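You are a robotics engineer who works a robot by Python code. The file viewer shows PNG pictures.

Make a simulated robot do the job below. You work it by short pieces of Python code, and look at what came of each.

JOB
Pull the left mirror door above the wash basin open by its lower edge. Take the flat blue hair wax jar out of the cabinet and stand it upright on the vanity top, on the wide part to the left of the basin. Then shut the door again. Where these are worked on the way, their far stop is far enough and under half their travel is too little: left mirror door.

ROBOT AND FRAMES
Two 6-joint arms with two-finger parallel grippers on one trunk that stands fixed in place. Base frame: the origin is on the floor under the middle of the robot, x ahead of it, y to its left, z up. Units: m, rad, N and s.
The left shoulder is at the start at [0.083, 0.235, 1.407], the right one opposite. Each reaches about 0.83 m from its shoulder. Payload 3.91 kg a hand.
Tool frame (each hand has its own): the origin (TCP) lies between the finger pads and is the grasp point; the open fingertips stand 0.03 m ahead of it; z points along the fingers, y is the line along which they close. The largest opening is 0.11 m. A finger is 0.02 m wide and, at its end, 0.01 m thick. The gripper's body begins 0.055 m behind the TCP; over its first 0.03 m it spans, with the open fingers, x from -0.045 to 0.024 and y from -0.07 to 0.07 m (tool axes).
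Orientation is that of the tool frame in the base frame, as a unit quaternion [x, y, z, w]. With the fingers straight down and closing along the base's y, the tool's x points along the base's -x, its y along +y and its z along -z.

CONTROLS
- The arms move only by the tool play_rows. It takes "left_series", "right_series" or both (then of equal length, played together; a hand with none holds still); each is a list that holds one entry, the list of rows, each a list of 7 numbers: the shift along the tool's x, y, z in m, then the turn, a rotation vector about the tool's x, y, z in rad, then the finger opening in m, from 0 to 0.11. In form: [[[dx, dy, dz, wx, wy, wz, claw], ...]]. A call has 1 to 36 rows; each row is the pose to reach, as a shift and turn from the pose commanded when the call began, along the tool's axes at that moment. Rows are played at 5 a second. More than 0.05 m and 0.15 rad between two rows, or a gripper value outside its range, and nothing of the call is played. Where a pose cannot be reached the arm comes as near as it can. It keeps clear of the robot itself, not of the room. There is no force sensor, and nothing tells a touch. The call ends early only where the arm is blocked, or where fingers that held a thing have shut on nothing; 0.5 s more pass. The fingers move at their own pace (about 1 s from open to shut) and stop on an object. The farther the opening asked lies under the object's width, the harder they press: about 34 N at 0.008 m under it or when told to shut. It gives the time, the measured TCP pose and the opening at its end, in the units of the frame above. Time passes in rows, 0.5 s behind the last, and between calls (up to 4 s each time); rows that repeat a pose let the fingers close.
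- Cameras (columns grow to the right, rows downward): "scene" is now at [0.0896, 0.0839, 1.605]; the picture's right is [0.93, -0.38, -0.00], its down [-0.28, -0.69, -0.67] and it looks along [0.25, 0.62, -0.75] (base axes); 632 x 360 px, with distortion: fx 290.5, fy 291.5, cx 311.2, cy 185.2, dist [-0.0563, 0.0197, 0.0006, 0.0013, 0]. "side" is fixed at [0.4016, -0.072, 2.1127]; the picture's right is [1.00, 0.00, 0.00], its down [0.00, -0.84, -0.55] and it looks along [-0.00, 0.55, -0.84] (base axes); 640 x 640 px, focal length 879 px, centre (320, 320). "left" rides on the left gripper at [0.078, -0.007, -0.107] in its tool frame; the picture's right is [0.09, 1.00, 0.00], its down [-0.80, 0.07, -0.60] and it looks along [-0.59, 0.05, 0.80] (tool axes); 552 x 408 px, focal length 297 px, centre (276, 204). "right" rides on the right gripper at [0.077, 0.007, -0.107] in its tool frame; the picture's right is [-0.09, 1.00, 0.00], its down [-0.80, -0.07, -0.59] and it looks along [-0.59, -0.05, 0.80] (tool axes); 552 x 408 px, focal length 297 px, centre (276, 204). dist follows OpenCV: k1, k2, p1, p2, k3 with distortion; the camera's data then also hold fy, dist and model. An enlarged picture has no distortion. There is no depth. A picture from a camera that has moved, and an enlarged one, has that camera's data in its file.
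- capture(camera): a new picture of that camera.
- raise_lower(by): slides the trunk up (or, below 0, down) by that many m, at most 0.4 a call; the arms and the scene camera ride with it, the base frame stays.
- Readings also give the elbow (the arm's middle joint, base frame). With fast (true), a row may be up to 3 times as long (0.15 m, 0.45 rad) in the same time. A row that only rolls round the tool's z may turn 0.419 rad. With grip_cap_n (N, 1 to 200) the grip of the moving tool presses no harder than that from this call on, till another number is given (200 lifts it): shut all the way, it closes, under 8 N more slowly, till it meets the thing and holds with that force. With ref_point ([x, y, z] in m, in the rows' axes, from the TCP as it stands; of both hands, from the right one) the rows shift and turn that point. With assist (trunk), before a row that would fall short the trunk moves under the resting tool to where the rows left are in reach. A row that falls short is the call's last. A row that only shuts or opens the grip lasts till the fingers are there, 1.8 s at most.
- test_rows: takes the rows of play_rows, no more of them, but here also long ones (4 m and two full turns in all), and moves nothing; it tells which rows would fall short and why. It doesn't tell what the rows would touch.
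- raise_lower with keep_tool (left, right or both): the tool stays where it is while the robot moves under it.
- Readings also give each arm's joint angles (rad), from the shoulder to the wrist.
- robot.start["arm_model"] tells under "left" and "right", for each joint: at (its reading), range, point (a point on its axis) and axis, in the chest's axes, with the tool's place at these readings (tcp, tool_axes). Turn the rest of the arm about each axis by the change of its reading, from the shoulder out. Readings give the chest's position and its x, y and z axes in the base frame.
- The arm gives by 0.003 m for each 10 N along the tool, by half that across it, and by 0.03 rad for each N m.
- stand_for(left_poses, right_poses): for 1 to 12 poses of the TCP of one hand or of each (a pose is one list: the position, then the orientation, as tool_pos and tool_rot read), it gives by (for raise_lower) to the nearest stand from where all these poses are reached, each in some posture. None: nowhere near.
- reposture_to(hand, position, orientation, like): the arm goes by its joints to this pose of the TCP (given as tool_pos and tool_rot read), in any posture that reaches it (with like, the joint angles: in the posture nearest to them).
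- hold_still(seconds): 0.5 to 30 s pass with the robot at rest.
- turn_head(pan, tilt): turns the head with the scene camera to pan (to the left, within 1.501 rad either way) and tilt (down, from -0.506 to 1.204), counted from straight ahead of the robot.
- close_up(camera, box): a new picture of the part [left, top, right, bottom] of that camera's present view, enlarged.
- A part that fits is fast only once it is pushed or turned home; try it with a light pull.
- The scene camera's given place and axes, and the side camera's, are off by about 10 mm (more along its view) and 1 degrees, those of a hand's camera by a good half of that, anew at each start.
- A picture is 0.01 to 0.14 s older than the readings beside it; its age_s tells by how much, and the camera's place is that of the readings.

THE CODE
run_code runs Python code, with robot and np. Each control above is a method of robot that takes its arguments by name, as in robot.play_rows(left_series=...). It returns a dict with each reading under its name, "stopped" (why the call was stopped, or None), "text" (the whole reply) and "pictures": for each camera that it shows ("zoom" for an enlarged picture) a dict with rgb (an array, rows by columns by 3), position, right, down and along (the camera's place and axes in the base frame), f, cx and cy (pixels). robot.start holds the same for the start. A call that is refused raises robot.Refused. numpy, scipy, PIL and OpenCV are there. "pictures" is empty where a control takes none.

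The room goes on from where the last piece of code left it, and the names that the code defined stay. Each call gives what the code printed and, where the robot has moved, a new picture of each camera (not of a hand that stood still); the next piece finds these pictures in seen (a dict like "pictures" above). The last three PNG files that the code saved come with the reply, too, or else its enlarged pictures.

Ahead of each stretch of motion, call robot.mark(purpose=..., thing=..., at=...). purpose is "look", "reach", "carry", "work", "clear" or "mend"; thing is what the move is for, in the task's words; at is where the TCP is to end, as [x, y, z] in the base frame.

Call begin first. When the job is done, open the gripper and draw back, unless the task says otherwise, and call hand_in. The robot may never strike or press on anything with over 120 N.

Request:
begin()

```text
The code runs in /workdir/runs/start0.
time_s: 0.0
left_tool_pos: [0.3494, 0.4001, 1.4921]
left_tool_rot: [0.0, 1.0, 0.001, 0.0]
left_width: 0.1101
left_joint angles: [0.215, 2.457, 0.0, 1.876, 2.478, -1.536, 0.243]
left_elbow: [0.0578, 0.4564, 1.6771]
right_tool_pos: [0.6427, -0.2336, 1.1167]
right_tool_rot: [0.0, 1.0, -0.002, -0.001]
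right_width: 0.11
right_joint angles: [0.853, 0.199, 0.0, 1.19, 0.241, -2.019, 0.147]
right_elbow: [0.3683, -0.2683, 1.1992]
trunk travel left (down, up): [-0.902, 0.038]
chest position: [0.0054, 0.0021, 1.4069]
chest axes: [[1.0, 0.0, -0.0037], [0.0, 1.0, -0.001], [0.0037, 0.001, 1.0]]
head pan, tilt: [1.183, 0.84]
at 0 s; pictures: scene, right, left, side
```

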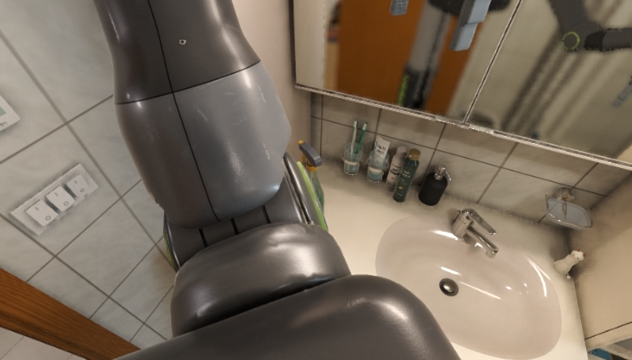

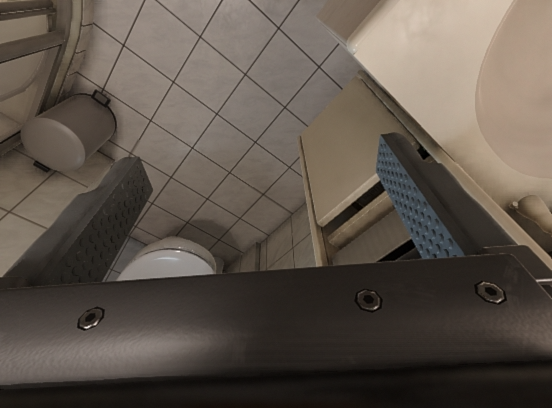

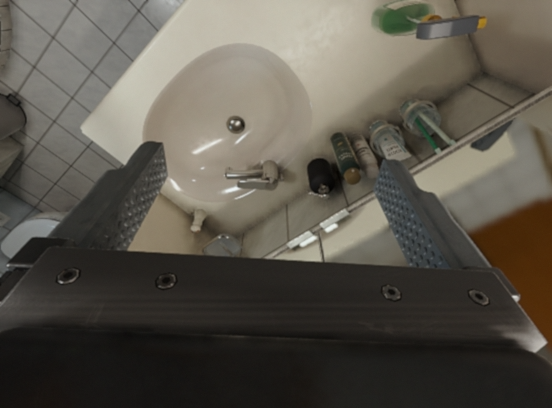

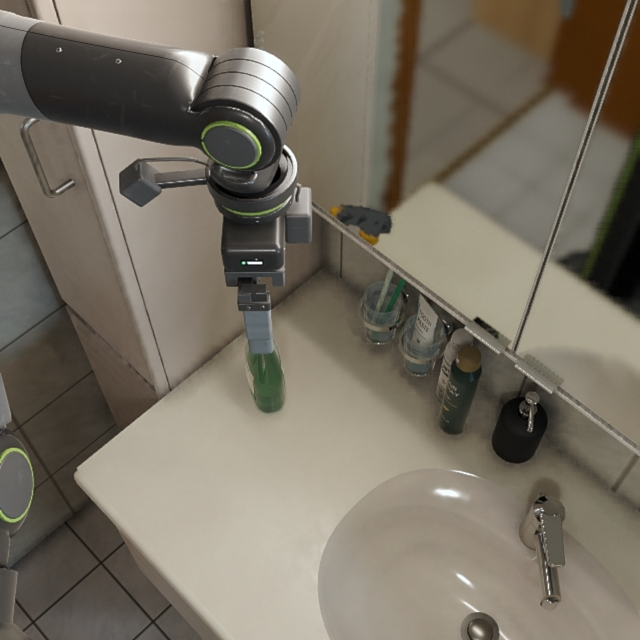

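```python
s=robot.start
for k,v in s.items():
    if k not in('pictures','text'): print(k,v)
for k,p in s['pictures'].items():
    print(k,{a:b for a,b in p.items() if a!='rgb'})
print(s['text'])
r=robot.close_up(camera='side',box=[420,270,600,450])
print({a:b for a,b in r['pictures']['zoom'].items() if a!='rgb'})
r=robot.close_up(camera='scene',box=[400,70,560,160])
r=robot.close_up(camera='left',box=[260,180,380,270])
```

```text
stopped None
time_s 0.0
left_tool_pos [0.3494, 0.4001, 1.4921]
left_tool_rot [0.0, 1.0, 0.001, 0.0]
left_width 0.1101
left_joint angles [0.215, 2.457, 0.0, 1.876, 2.478, -1.536, 0.243]
left_elbow [0.0578, 0.4564, 1.6771]
right_tool_pos [0.6427, -0.2336, 1.1167]
right_tool_rot [0.0, 1.0, -0.002, -0.001]
right_width 0.11
right_joint angles [0.853, 0.199, 0.0, 1.19, 0.241, -2.019, 0.147]
right_elbow [0.3683, -0.2683, 1.1992]
trunk travel left (down, up) [-0.902, 0.038]
chest position [0.0054, 0.0021, 1.4069]
chest axes [[1.0, 0.0, -0.0037], [0.0, 1.0, -0.001], [0.0037, 0.001, 1.0]]
head pan, tilt [1.183, 0.84]
arm_model {'left': {'at': [0.21502, 2.45742, 0.0, 1.87605, 2.47872, -1.53641, 0.24347], 'range': [[-1.15192, 2.96706], [-0.40143, 2.56563], [0.0, 0.0], [0.03491, 2.51327], [-2.86234, 2.86234], [-2.00713, 2.00713], [-3.00197, 3.00197]], 'point': [[0.0748, 0.1636, 0.0006], [0.0785, 0.2335, 0.0011], [0.0648, 0.3001, 0.0811], [0.0526, 0.4545, 0.2719], [0.146, 0.4439, 0.2851], [0.3373, 0.3964, 0.2795], [0.3377, 0.3965, 0.2245]], 'axis': [[0.0009, -0.9687, -0.2484], [0.9762, -0.053, 0.2103], [0.0, 0.0, 0.0], [0.1738, 0.771, -0.6127], [-0.97, 0.2413, 0.0284], [-0.2415, -0.9704, -0.0031], [-0.0065, -0.0016, 1.0]], 'slides': [False, False, False, False, False, False, False], 'tcp': [0.3385, 0.3967, 0.0895], 'tool_axes': [[-1.0, 0.0005, -0.0065], [0.0005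, 1.0, 0.0016], [0.0065, 0.0016, -1.0]]}, 'right': {'at': [0.85277, 0.19879, 0.0, 1.19066, 0.24016, -2.02004, 0.14591], 'range': [[-1.15192, 2.96706], [-0.40143, 2.56563], [0.0, 0.0], [0.03491, 2.51327], [-2.86234, 2.86234], [-2.00713, 2.00713], [-3.00197, 3.00197]], 'point': [[0.0748, -0.1664, 0.0003], [0.0878, -0.235, 0.006], [0.167, -0.2468, -0.0619], [0.365, -0.2706, -0.2057], [0.4565, -0.2619, -0.1823], [0.6317, -0.2361, -0.0955], [0.6321, -0.2361, -0.1505]], 'axis': [[-0.0009, -0.9692, 0.2464], [-0.6552, -0.1856, -0.7323], [0.0, 0.0, 0.0], [0.0377, -0.9762, 0.2136], [0.8884, 0.1306, 0.4401], [0.1455, -0.9894, 0.0], [0.0064, 0.0009, -1.0]], 'slides': [False, False, False, False, False, False, False], 'tcp': [0.6329, -0.236, -0.2855], 'tool_axes': [[-1.0, -0.0001, -0.0064], [-0.0001, 1.0, 0.0009], [0.0064, 0.0009, -1.0]]}}
scene {'position': array([0.0896, 0.0839, 1.605 ]), 'right': array([ 0.9258, -0.3781, -0.0031]), 'down': array([-0.2837, -0.6893, -0.6667]), 'along': array([ 0.2499,  0.6181, -0.7453]), 'f': 290.5, 'cx': 311.2, 'cy': 185.2, 'fy': 291.5, 'dist': array([-0.0563,  0.0197,  0.0006,  0.0013,  0.    ]), 'model': 'radial', 'age_s': 0.043}
right {'position': array([ 0.5654, -0.2276,  1.2238]), 'right': array([ 0.0868,  0.9962, -0.0027]), 'down': array([ 0.8019, -0.0682,  0.5936]), 'along': array([ 0.5911, -0.0536, -0.8048]), 'f': 296.8, 'cx': 276.0, 'cy': 204.0, 'age_s': 0.035}
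left {'position': array([0.2734, 0.3933, 1.5995]), 'right': array([-0.0875,  0.9962,  0.    ]), 'down': array([0.8012, 0.0703, 0.5943]), 'along': array([ 0.592 ,  0.0521, -0.8042]), 'f': 296.8, 'cx': 276.0, 'cy': 204.0, 'age_s': 0.053}
side {'position': array([ 0.4016, -0.072 ,  2.1127]), 'right': array([1.    , 0.0024, 0.    ]), 'down': array([ 0.002 , -0.8368, -0.5475]), 'along': array([-0.0013,  0.5475, -0.8368]), 'f': 879.2, 'cx': 320.0, 'cy': 320.0, 'age_s': 0.043}
time_s: 0.0
left_tool_pos: [0.3494, 0.4001, 1.4921]
left_tool_rot: [0.0, 1.0, 0.001, 0.0]
left_width: 0.1101
left_joint angles: [0.215, 2.457, 0.0, 1.876, 2.478, -1.536, 0.243]
left_elbow: [0.0578, 0.4564, 1.6771]
right_tool_pos: [0.6427, -0.2336, 1.1167]
right_tool_rot: [0.0, 1.0, -0.002, -0.001]
right_width: 0.11
right_joint angles: [0.853, 0.199, 0.0, 1.19, 0.241, -2.019, 0.147]
right_elbow: [0.3683, -0.2683, 1.1992]
trunk travel left (down, up): [-0.902, 0.038]
chest position: [0.0054, 0.0021, 1.4069]
chest axes: [[1.0, 0.0, -0.0037], [0.0, 1.0, -0.001], [0.0037, 0.001, 1.0]]
head pan, tilt: [1.183, 0.84]
{'position': array([ 0.4016, -0.072 ,  2.1127]), 'right': array([1.    , 0.0024, 0.    ]), 'down': array([ 0.002 , -0.8368, -0.5475]), 'along': array([-0.0013,  0.5475, -0.8368]), 'f': 3126.0, 'cx': -355.6, 'cy': 177.8, 'age_s': 0.043}
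at 0 s; pictures: 002_zoom.png, 003_zoom.png, 004_zoom.png
```

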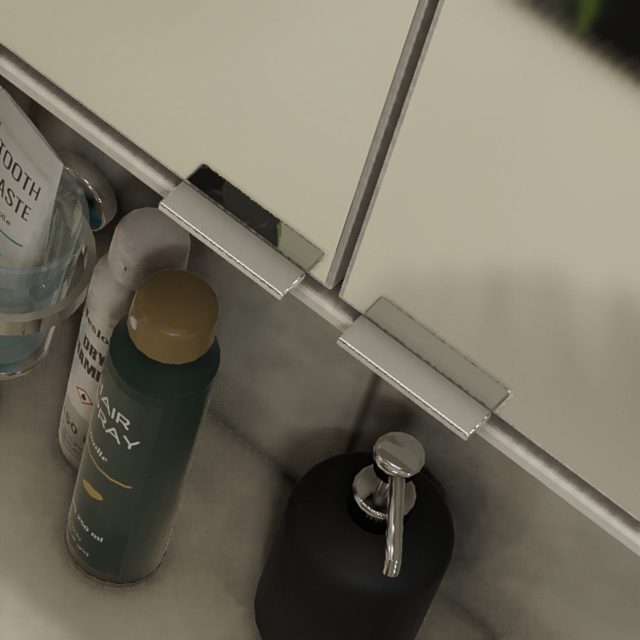

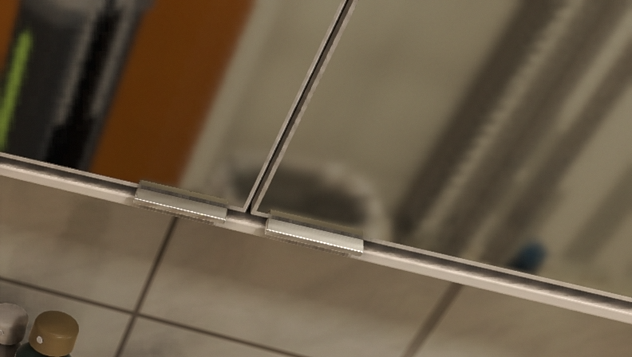

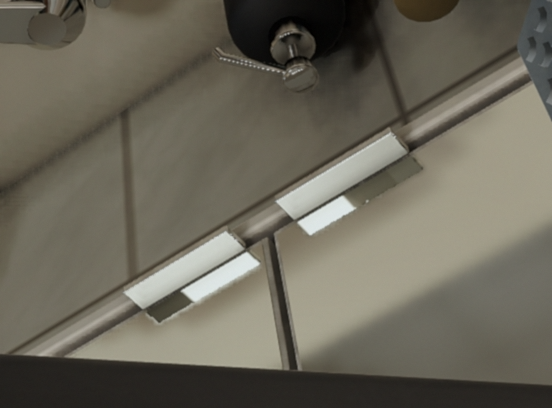

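```python
import cv2
from PIL import Image
from scipy.spatial.transform import Rotation as Rot
def ray(p,u,v):
    if 'dist' in p and p.get('dist') is not None:
        K=np.array([[p['f'],0,p['cx']],[0,p.get('fy',p['f']),p['cy']],[0,0,1]])
        x,y=cv2.undistortPoints(np.array([[[u,v]]],float),K,np.array(p['dist']))[0,0]
    else:
        x=(u-p['cx'])/p['f']; y=(v-p['cy'])/p.get('fy',p['f'])
    d=x*np.array(p['right'])+y*np.array(p['down'])+np.array(p['along'])
    return np.array(p['position']),d/np.linalg.norm(d)
def tri(*obs):
    A=np.zeros((3,3));b=np.zeros(3);R=[]
    for p,u,v in obs:
        o,d=ray(p,u,v);M=np.eye(3)-np.outer(d,d);A+=M;b+=M@o;R.append((o,M))
    X=np.linalg.solve(A,b)
    return X,[round(float(np.linalg.norm(M@(X-o))),4) for o,M in R]
def proj(p,X):
    d=np.array(X)-p['position'];c=np.array([d@p['right'],d@p['down'],d@p['along']])
    if 'dist' in p and p.get('dist') is not None:
        K=np.array([[p['f'],0,p['cx']],[0,p.get('fy',p['f']),p['cy']],[0,0,1]])
        return cv2.projectPoints(c[None],np.zeros(3),np.zeros(3),K,np.array(p['dist']))[0][0,0]
    return np.array([p['cx']+p['f']*c[0]/c[2],p['cy']+p.get('fy',p['f'])*c[1]/c[2]])
def onz(p,u,v,z):
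    o,d=ray(p,u,v);return o+d*(z-o[2])/d[2]
def zoom(cam,box):
    return robot.close_up(camera=cam,box=box)['pictures']['zoom']
np.set_printoptions(precision=4,suppress=True)
P0=robot.start['pictures']
zs=zoom('side',[455,300,565,410])
zc=zoom('scene',[420,100,510,151])
zl=zoom('left',[280,195,360,254])
```

```text
at 0 s; pictures: 005_zoom.png, 006_zoom.png, 007_zoom.png
```

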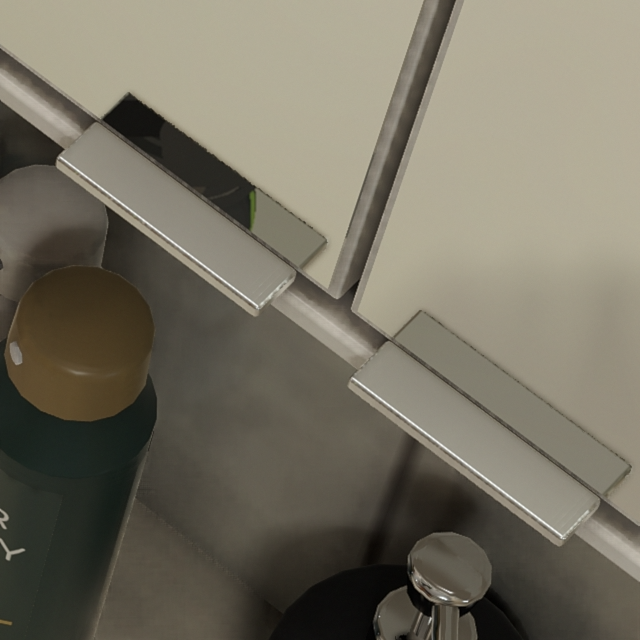

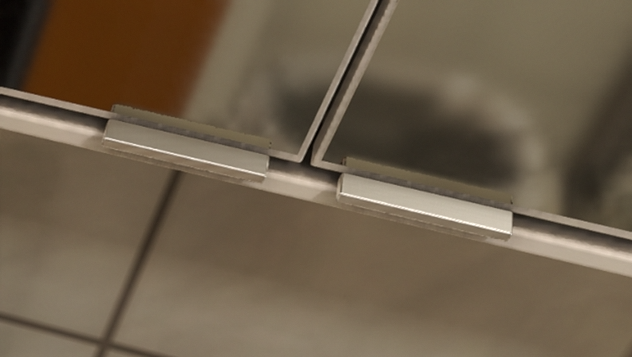

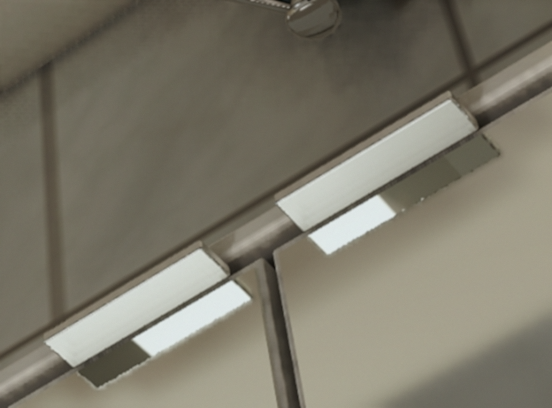

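```python
pts={'Lol':((57,159),(104,139),(452,97)),'Lor':((259,309),(265,176),(277,204)),'Lil':((98,121),(109,119),(478,128)),'Lir':((298,270),(269,155),(303,233)),
'Rol':((350,381),(341,196),(202,247)),'Ror':((561,541),(511,235),(45,341)),'Ril':((388,341),(344,174),(229,275)),'Rir':((600,498),(512,212),(73,367))}
for k,(a,b,c) in pts.items():
    print(k,tri((zs,*a),(zc,*b),(zl,*c)),tri((zs,*a),(zc,*b))[0],tri((zs,*a),(zl,*c))[0],tri((zc,*b),(zl,*c))[0])
zs2=zoom('side',[240,130,420,310])
zc2=zoom('scene',[260,50,380,118])
zl2=zoom('left',[412,30,552,133])
```

```text
Lol (array([0.5884, 0.5322, 1.1791]), [0.006, 0.0149, 0.0139]) [0.5804 0.5111 1.1975] [0.5888 0.5444 1.1646] [0.6117 0.5477 1.1579]
Lor (array([0.6292, 0.4941, 1.1774]), [0.0062, 0.0155, 0.0135]) [0.6193 0.4738 1.1967] [0.629  0.5047 1.1656] [0.658  0.5088 1.153 ]
Lil (array([0.5979, 0.5415, 1.1794]), [0.0056, 0.0149, 0.0137]) [0.5901 0.5207 1.1974] [0.5984 0.5538 1.1652] [0.6216 0.5573 1.1581]
Lir (array([0.6382, 0.503 , 1.1783]), [0.0059, 0.0155, 0.0134]) [0.6285 0.4828 1.1972] [0.638  0.5136 1.1669] [0.668  0.5182 1.1535]
Rol (array([0.6472, 0.4763, 1.1763]), [0.0064, 0.0162, 0.0137]) [0.6363 0.456  1.1963] [0.6466 0.4867 1.1655] [0.6796 0.4907 1.1496]
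Ror (array([0.6869, 0.4374, 1.1755]), [0.0066, 0.0165, 0.0134]) [0.6745 0.4184 1.1959] [0.686  0.447  1.1664] [0.7241 0.4495 1.147 ]
Ril (array([0.6559, 0.4852, 1.1774]), [0.0062, 0.0163, 0.0137]) [0.6451 0.4649 1.1971] [0.6554 0.4958 1.1668] [0.6894 0.5003 1.1503]
Rir (array([0.696 , 0.4467, 1.1764]), [0.0064, 0.0166, 0.0133]) [0.6837 0.4277 1.1965] [0.6951 0.4564 1.1675] [0.7342 0.4594 1.1476]
at 0 s; pictures: 008_zoom.png, 009_zoom.png, 010_zoom.png
```

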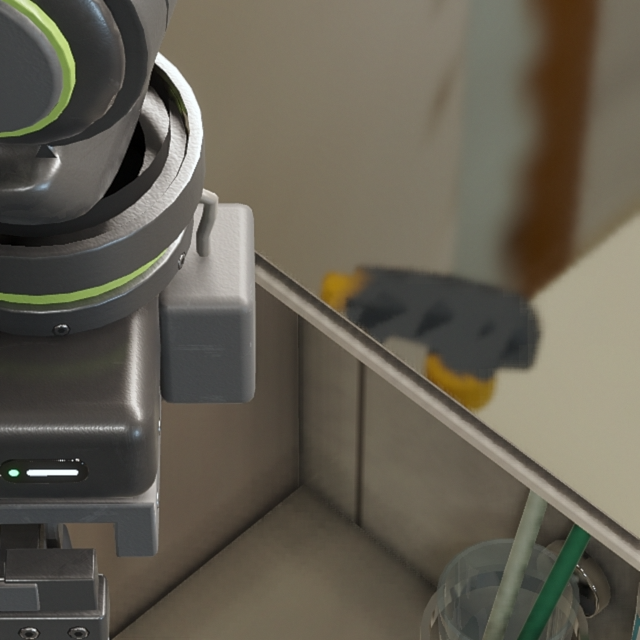

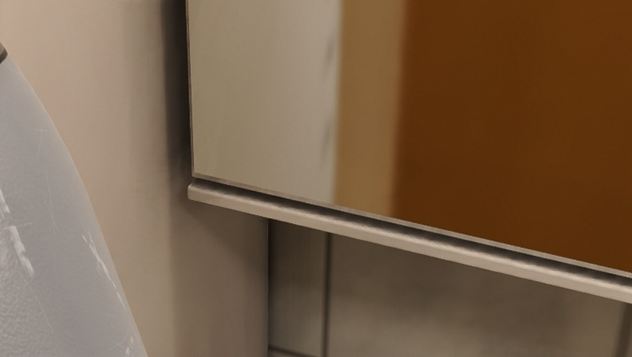

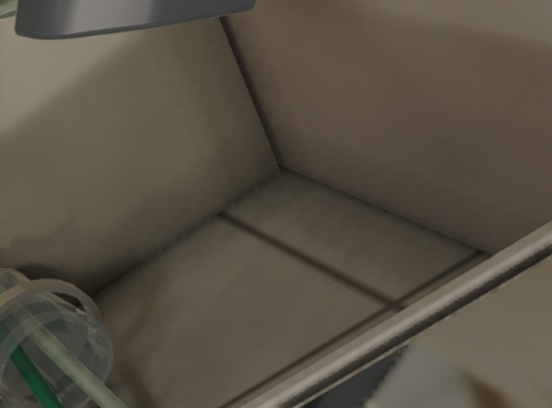

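```python
def mosaic(cam,n,W,H):
    tiles=[];w=W/n;h=H/n;first=None
    for j in range(n):
        row=[]
        for i in range(n):
            z=zoom(cam,[i*w,j*h,(i+1)*w,(j+1)*h]);row.append(z['rgb'])
            if first is None:first=dict(z)
            #print(z['rgb'].shape,z['f'],z['cx'],z['cy'])
        tiles.append(np.hstack(row))
    first['rgb']=np.vstack(tiles);return first
SZ={'scene':(632,360),'side':(640,640),'left':(552,408),'right':(552,408)}
M0={c:mosaic(c,4,*SZ[c]) for c in SZ}
for c in M0: print(c,M0[c]['rgb'].shape,{a:b for a,b in M0[c].items() if a!='rgb'})
def show(p,name,box=None,scale=1.0,grid=100,pts=None,gamma=1.0):
    im=p['rgb']
    if box is None: box=[0,0,im.shape[1],im.shape[0]]
    l,t,r,b=[int(x) for x in box]
    l=max(l,0);t=max(t,0)
    im=cv2.resize(np.ascontiguousarray(im[t:b,l:r]),None,fx=scale,fy=scale,interpolation=cv2.INTER_AREA if scale<1 else cv2.INTER_CUBIC)
    if gamma!=1: im=(255*(im/255.)**gamma).astype(np.uint8)
    if grid:
        for x in range((l//grid+1)*grid,r,grid):
            X=int((x-l)*scale);cv2.line(im,(X,0),(X,8),(255,255,0),1);cv2.putText(im,str(x),(X-14,20),0,0.35,(255,255,0),1)
            for y in range((t//grid+1)*grid,b,grid):
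                cv2.drawMarker(im,(X,int((y-t)*scale)),(255,255,0),0,5,1)
        for y in range((t//grid+1)*grid,b,grid):
            Y=int((y-t)*scale);cv2.line(im,(0,Y),(8,Y),(255,255,0),1);cv2.putText(im,str(y),(10,Y+4),0,0.35,(255,255,0),1)
    if pts is not None:
        for q in pts:
            cv2.circle(im,(int(round((q[0]-l)*scale)),int(round((q[1]-t)*scale))),3,(255,0,0),1)
    Image.fromarray(im).save(name)
show(M0['scene'],'a.png',[1000,100,2528,1440],0.8)
show(M0['side'],'b.png',None,0.5,200)
show(M0['left'],'c.png',[200,0,2208,1200],0.7)
```

```text
scene (1428, 2528, 3) {'position': array([0.0896, 0.0839, 1.605 ]), 'right': array([ 0.9258, -0.3781, -0.0031]), 'down': array([-0.2837, -0.6893, -0.6667]), 'along': array([ 0.2499,  0.6181, -0.7453]), 'f': 1081.3, 'cx': 1214.2, 'cy': 718.4, 'age_s': 0.043}
side (2560, 2560, 3) {'position': array([ 0.4016, -0.072 ,  2.1127]), 'right': array([1.    , 0.0024, 0.    ]), 'down': array([ 0.002 , -0.8368, -0.5475]), 'along': array([-0.0013,  0.5475, -0.8368]), 'f': 3516.8, 'cx': 1280.0, 'cy': 1280.0, 'age_s': 0.043}
left (1632, 2208, 3) {'position': array([0.2734, 0.3933, 1.5995]), 'right': array([-0.0875,  0.9962,  0.    ]), 'down': array([0.8012, 0.0703, 0.5943]), 'along': array([ 0.592 ,  0.0521, -0.8042]), 'f': 1187.0, 'cx': 1104.0, 'cy': 816.0, 'age_s': 0.053}
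right (1632, 2208, 3) {'position': array([ 0.5654, -0.2276,  1.2238]), 'right': array([ 0.0868,  0.9962, -0.0027]), 'down': array([ 0.8019, -0.0682,  0.5936]), 'along': array([ 0.5911, -0.0536, -0.8048]), 'f': 1187.0, 'cx': 1104.0, 'cy': 816.0, 'age_s': 0.035}
at 0 s; pictures: a.png, b.png, c.png
```

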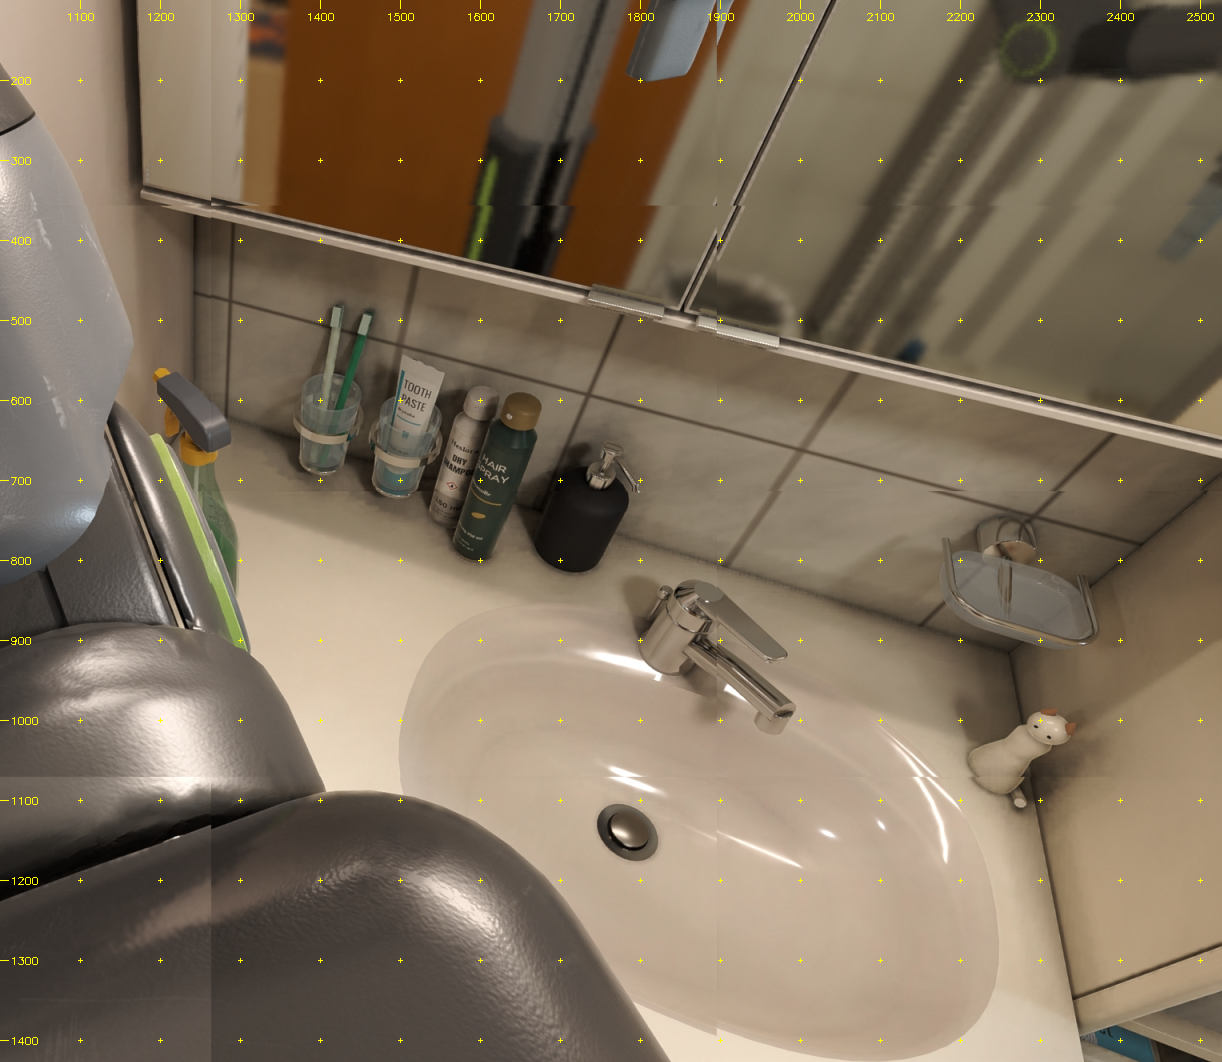

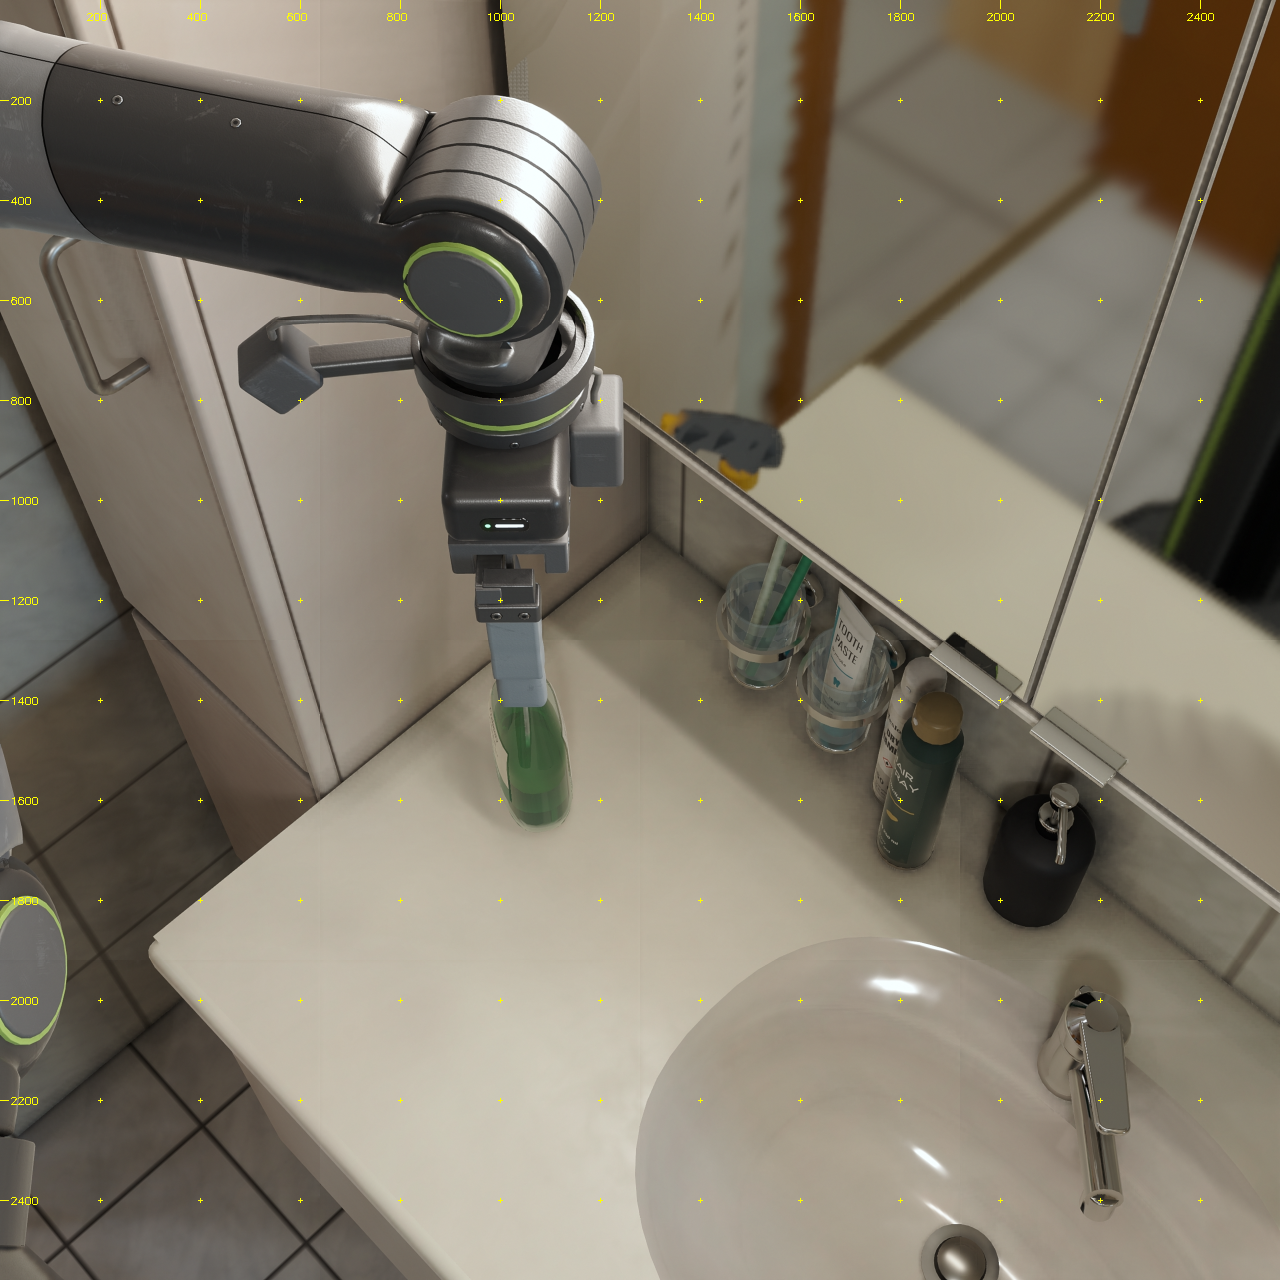

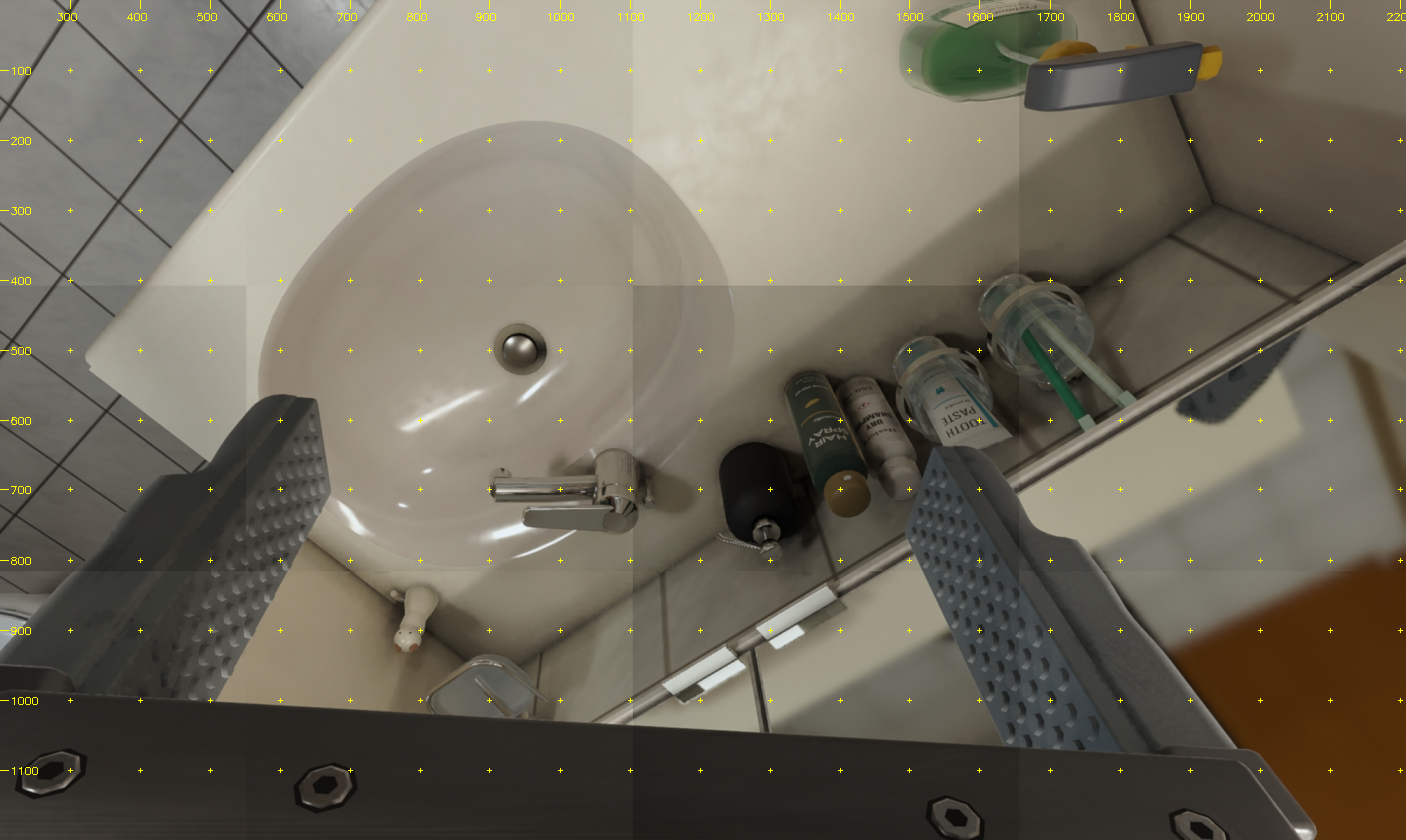

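```python
def mosaic(cam,n=4):
    W,H=SZ[cam];w=W/n;h=H/n;T=[]
    for j in range(n):
        for i in range(n):
            m=0.06 if cam=='scene' else 0
            T.append(zoom(cam,[max(0,(i-m)*w),max(0,(j-m)*h),min(W,(i+1+m)*w),min(H,(j+1+m)*h)]))
    f={'scene':290.5,'side':879.2,'left':296.75,'right':296.75}[cam]*n
    OW,OH=W*n,H*n
    if cam=='scene':OW,OH=int(OW*1.06),int(OH*1.06)
    out=np.zeros((OH,OW,3),np.uint8);cx,cy=OW/2,OH/2
    for z in T:
        s=f/z['f'];A=np.array([[s,0,cx-s*z['cx']+0.5*s-0.5],[0,s,cy-s*z['cy']+0.5*s-0.5]])
        im=cv2.warpAffine(z['rgb'],A,(OW,OH),flags=cv2.INTER_LINEAR,borderMode=cv2.BORDER_REPLICATE)
        mk=cv2.warpAffine(np.ones(z['rgb'].shape[:2],np.uint8),A,(OW,OH),flags=cv2.INTER_NEAREST)
        out[mk>0]=im[mk>0]
    p={k:T[0][k] for k in('position','right','down','along')};p.update(f=f,cx=cx,cy=cy,rgb=out);return p
M0['scene']=mosaic('scene')
show(M0['scene'],'a.png',[1150,0,2679,1500],0.8)
show(M0['right'],'b.png',None,0.6,gamma=0.7)
show(M0['side'],'c.png',[750,800,1350,1500],1.6,50,gamma=0.7)

AM=robot.start['arm_model']
def chest_of(r):
    return np.array(r['chest position']),np.array(r['chest axes']).T
def fk_all(q,hand='left'):
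    m=AM[hand];R=np.eye(3);t=np.zeros(3);pts=[];axs=[]
    for i in range(7):
        a=np.array(m['axis'][i]);p=np.array(m['point'][i])
        pts.append(R@p+t);axs.append(R@a)
        if np.linalg.norm(a)>0:
            Ri=Rot.from_rotvec(a/np.linalg.norm(a)*(q[i]-m['at'][i])).as_matrix()
            t=R@(p-Ri@p)+t;R=R@Ri
    return R@np.array(m['tcp'])+t,R@np.array(m['tool_axes']).T,np.array(pts),np.array(axs)
cp,cR=chest_of(robot.start)
for h in('left','right'):
    p,R,pts_,_=fk_all(robot.start[h+'_joint angles'],h);print(cp+cR@p,Rot.from_matrix(cR@R).as_quat());print(cp+pts_@cR.T)
```

```text
[0.3444 0.399  1.4947] [0.0005 1.     0.0004 0.0017]
[[0.0802 0.1657 1.4071]
 [0.0839 0.2356 1.4075]
 [0.0705 0.3023 1.4874]
 [0.059  0.457  1.6781]
 [0.1525 0.4464 1.6909]
 [0.3438 0.3989 1.6847]
 [0.344  0.3989 1.6297]]
[ 0.6375 -0.2341  1.1193] [0.0004 1.     0.0003 0.0016]
[[ 0.0802 -0.1643  1.4071]
 [ 0.0932 -0.2329  1.4128]
 [ 0.1722 -0.2448  1.3447]
 [ 0.3697 -0.2688  1.2002]
 [ 0.4613 -0.2601  1.2232]
 [ 0.6369 -0.2342  1.3093]
 [ 0.6371 -0.2342  1.2543]]
at 0 s; pictures: a.png, b.png, c.png
```

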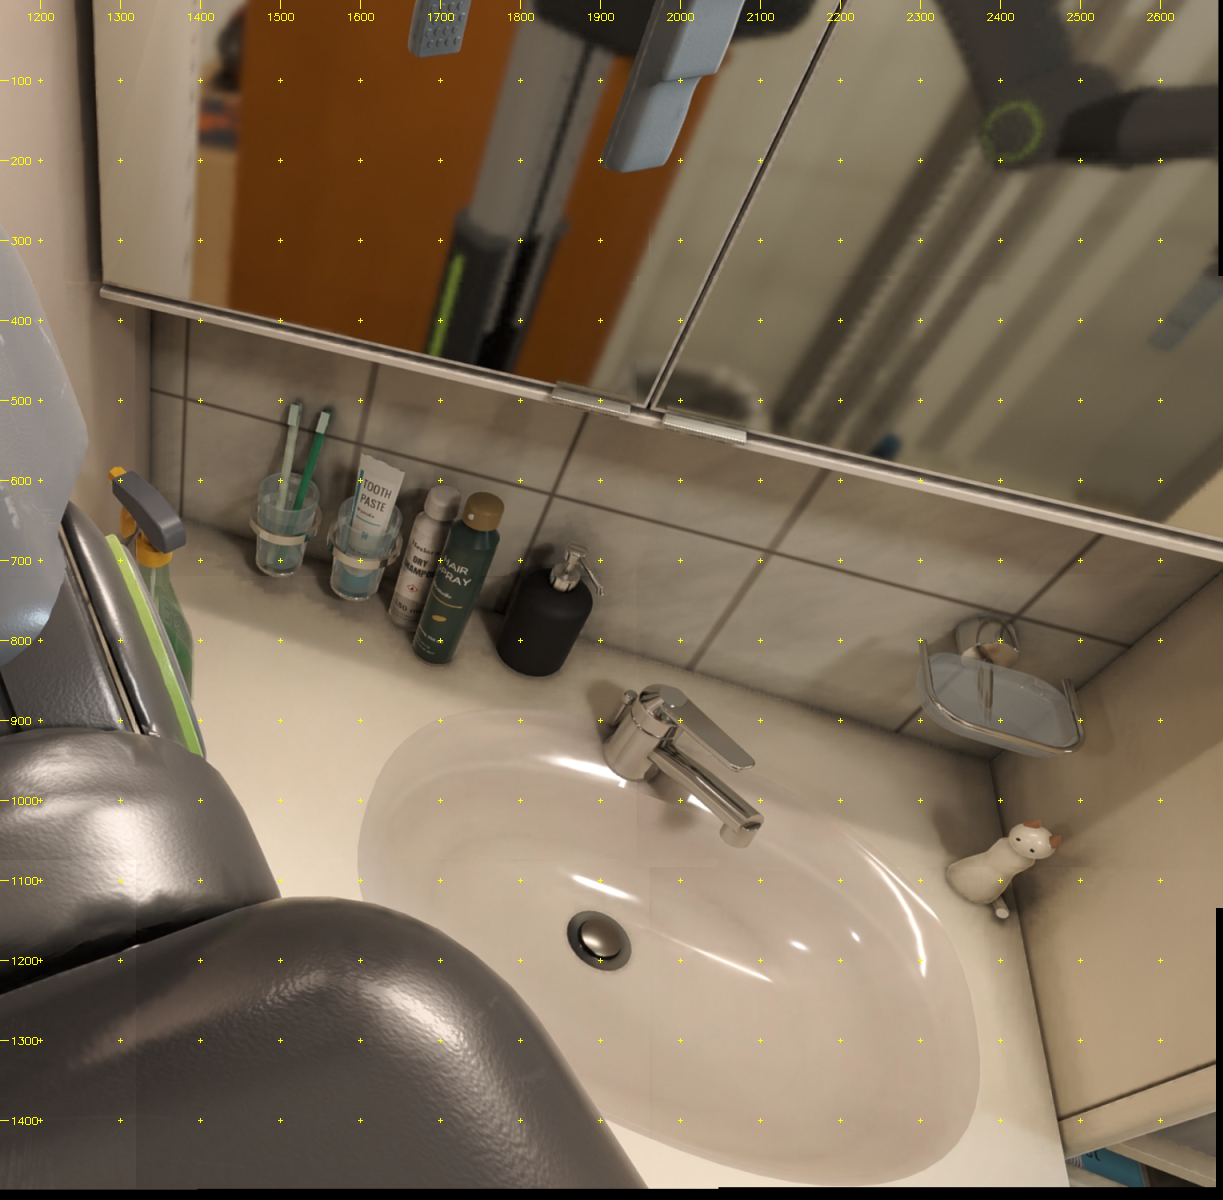

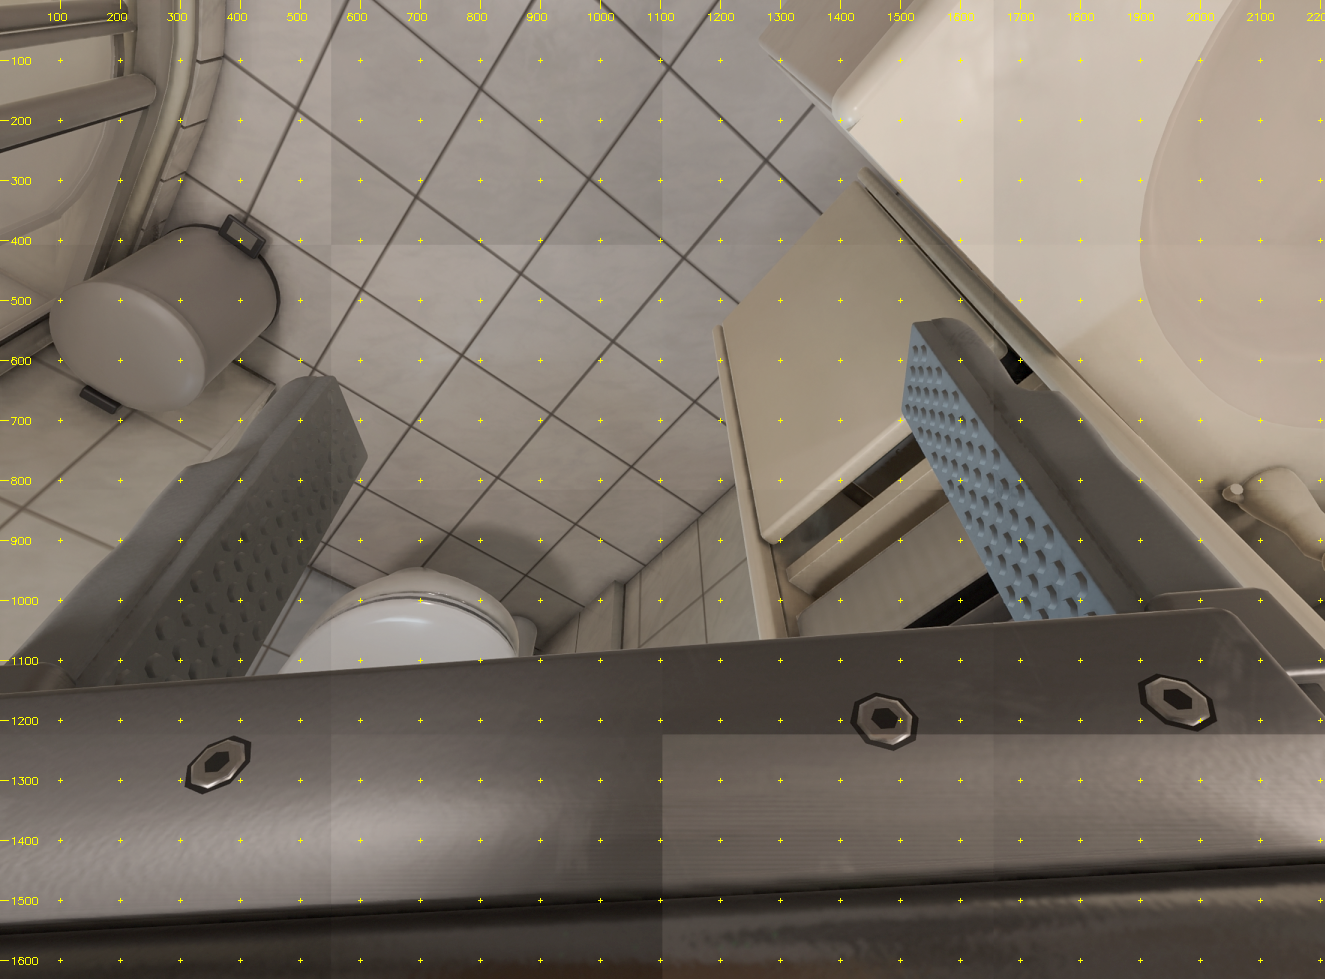

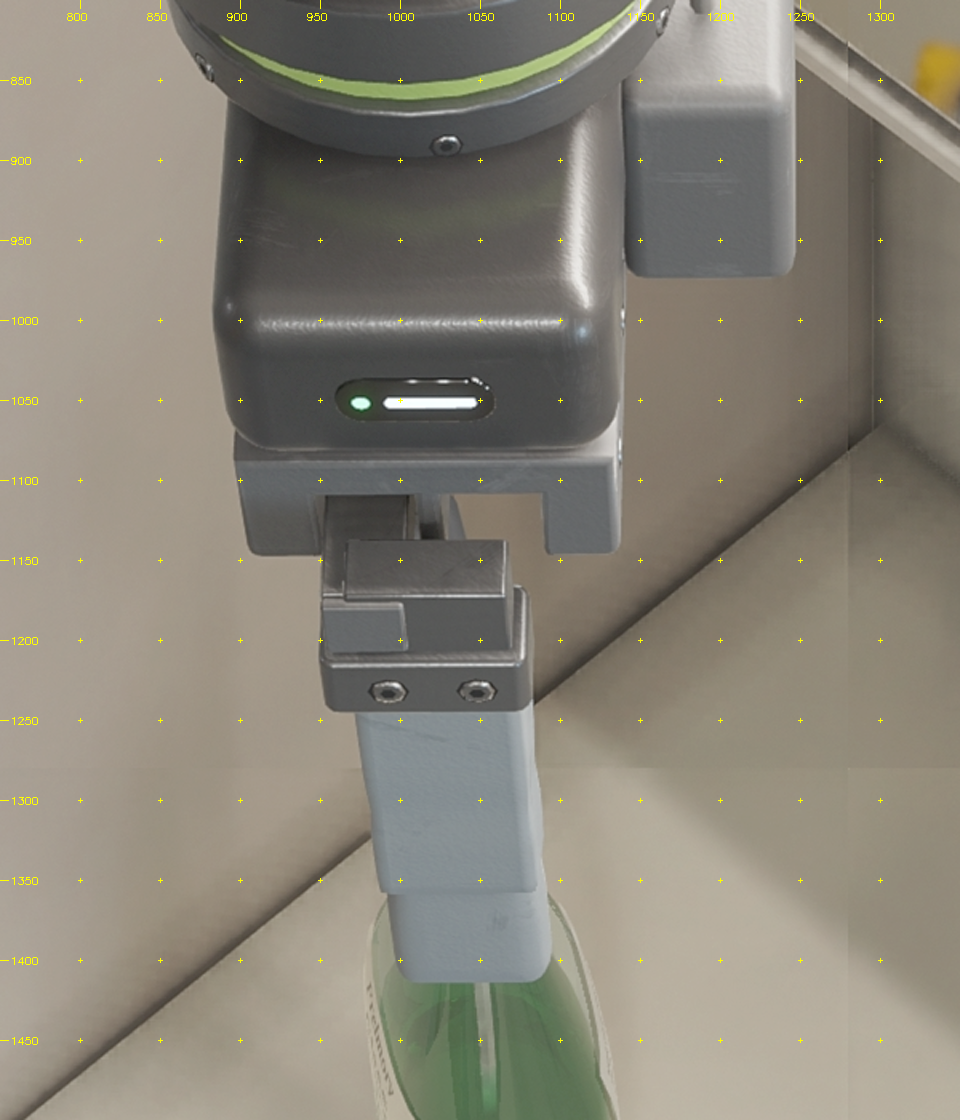

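```python
def pose(r,h='left'): return np.array(r[h+'_tool_pos']),Rot.from_quat(r[h+'_tool_rot']).as_matrix()
tp,tR=pose(robot.start)
tips=[tp+tR@np.array([x,y,0.03]) for y in(-0.065,-0.055,0.055,0.065) for x in(-0.01,0.01)]
for c in('left','scene','side'): print(c,np.array([proj(M0[c],X) for X in tips]).round(0).tolist())
show(M0['left'],'a.png',[450,500,800,850],2.5,50,[proj(M0['left'],X) for X in tips],0.6)
show(M0['left'],'b.png',[1400,550,1750,900],2.5,50,[proj(M0['left'],X) for X in tips],0.6)
show(M0['scene'],'c.png',[1600,0,2150,300],2,50,[proj(M0['scene'],X) for X in tips],0.7)
```

```text
left [[614.0, 689.0], [588.0, 549.0], [690.0, 695.0], [671.0, 556.0], [1494.0, 756.0], [1538.0, 627.0], [1565.0, 761.0], [1614.0, 633.0]]
scene [[1887.0, 218.0], [1829.0, 230.0], [1864.0, 204.0], [1807.0, 216.0], [1656.0, 79.0], [1606.0, 87.0], [1640.0, 70.0], [1591.0, 78.0]]
side [[1091.0, 1351.0], [999.0, 1351.0], [1093.0, 1312.0], [1002.0, 1312.0], [1107.0, 921.0], [1023.0, 921.0], [1108.0, 888.0], [1025.0, 888.0]]
at 0 s; pictures: a.png, b.png, c.png
```

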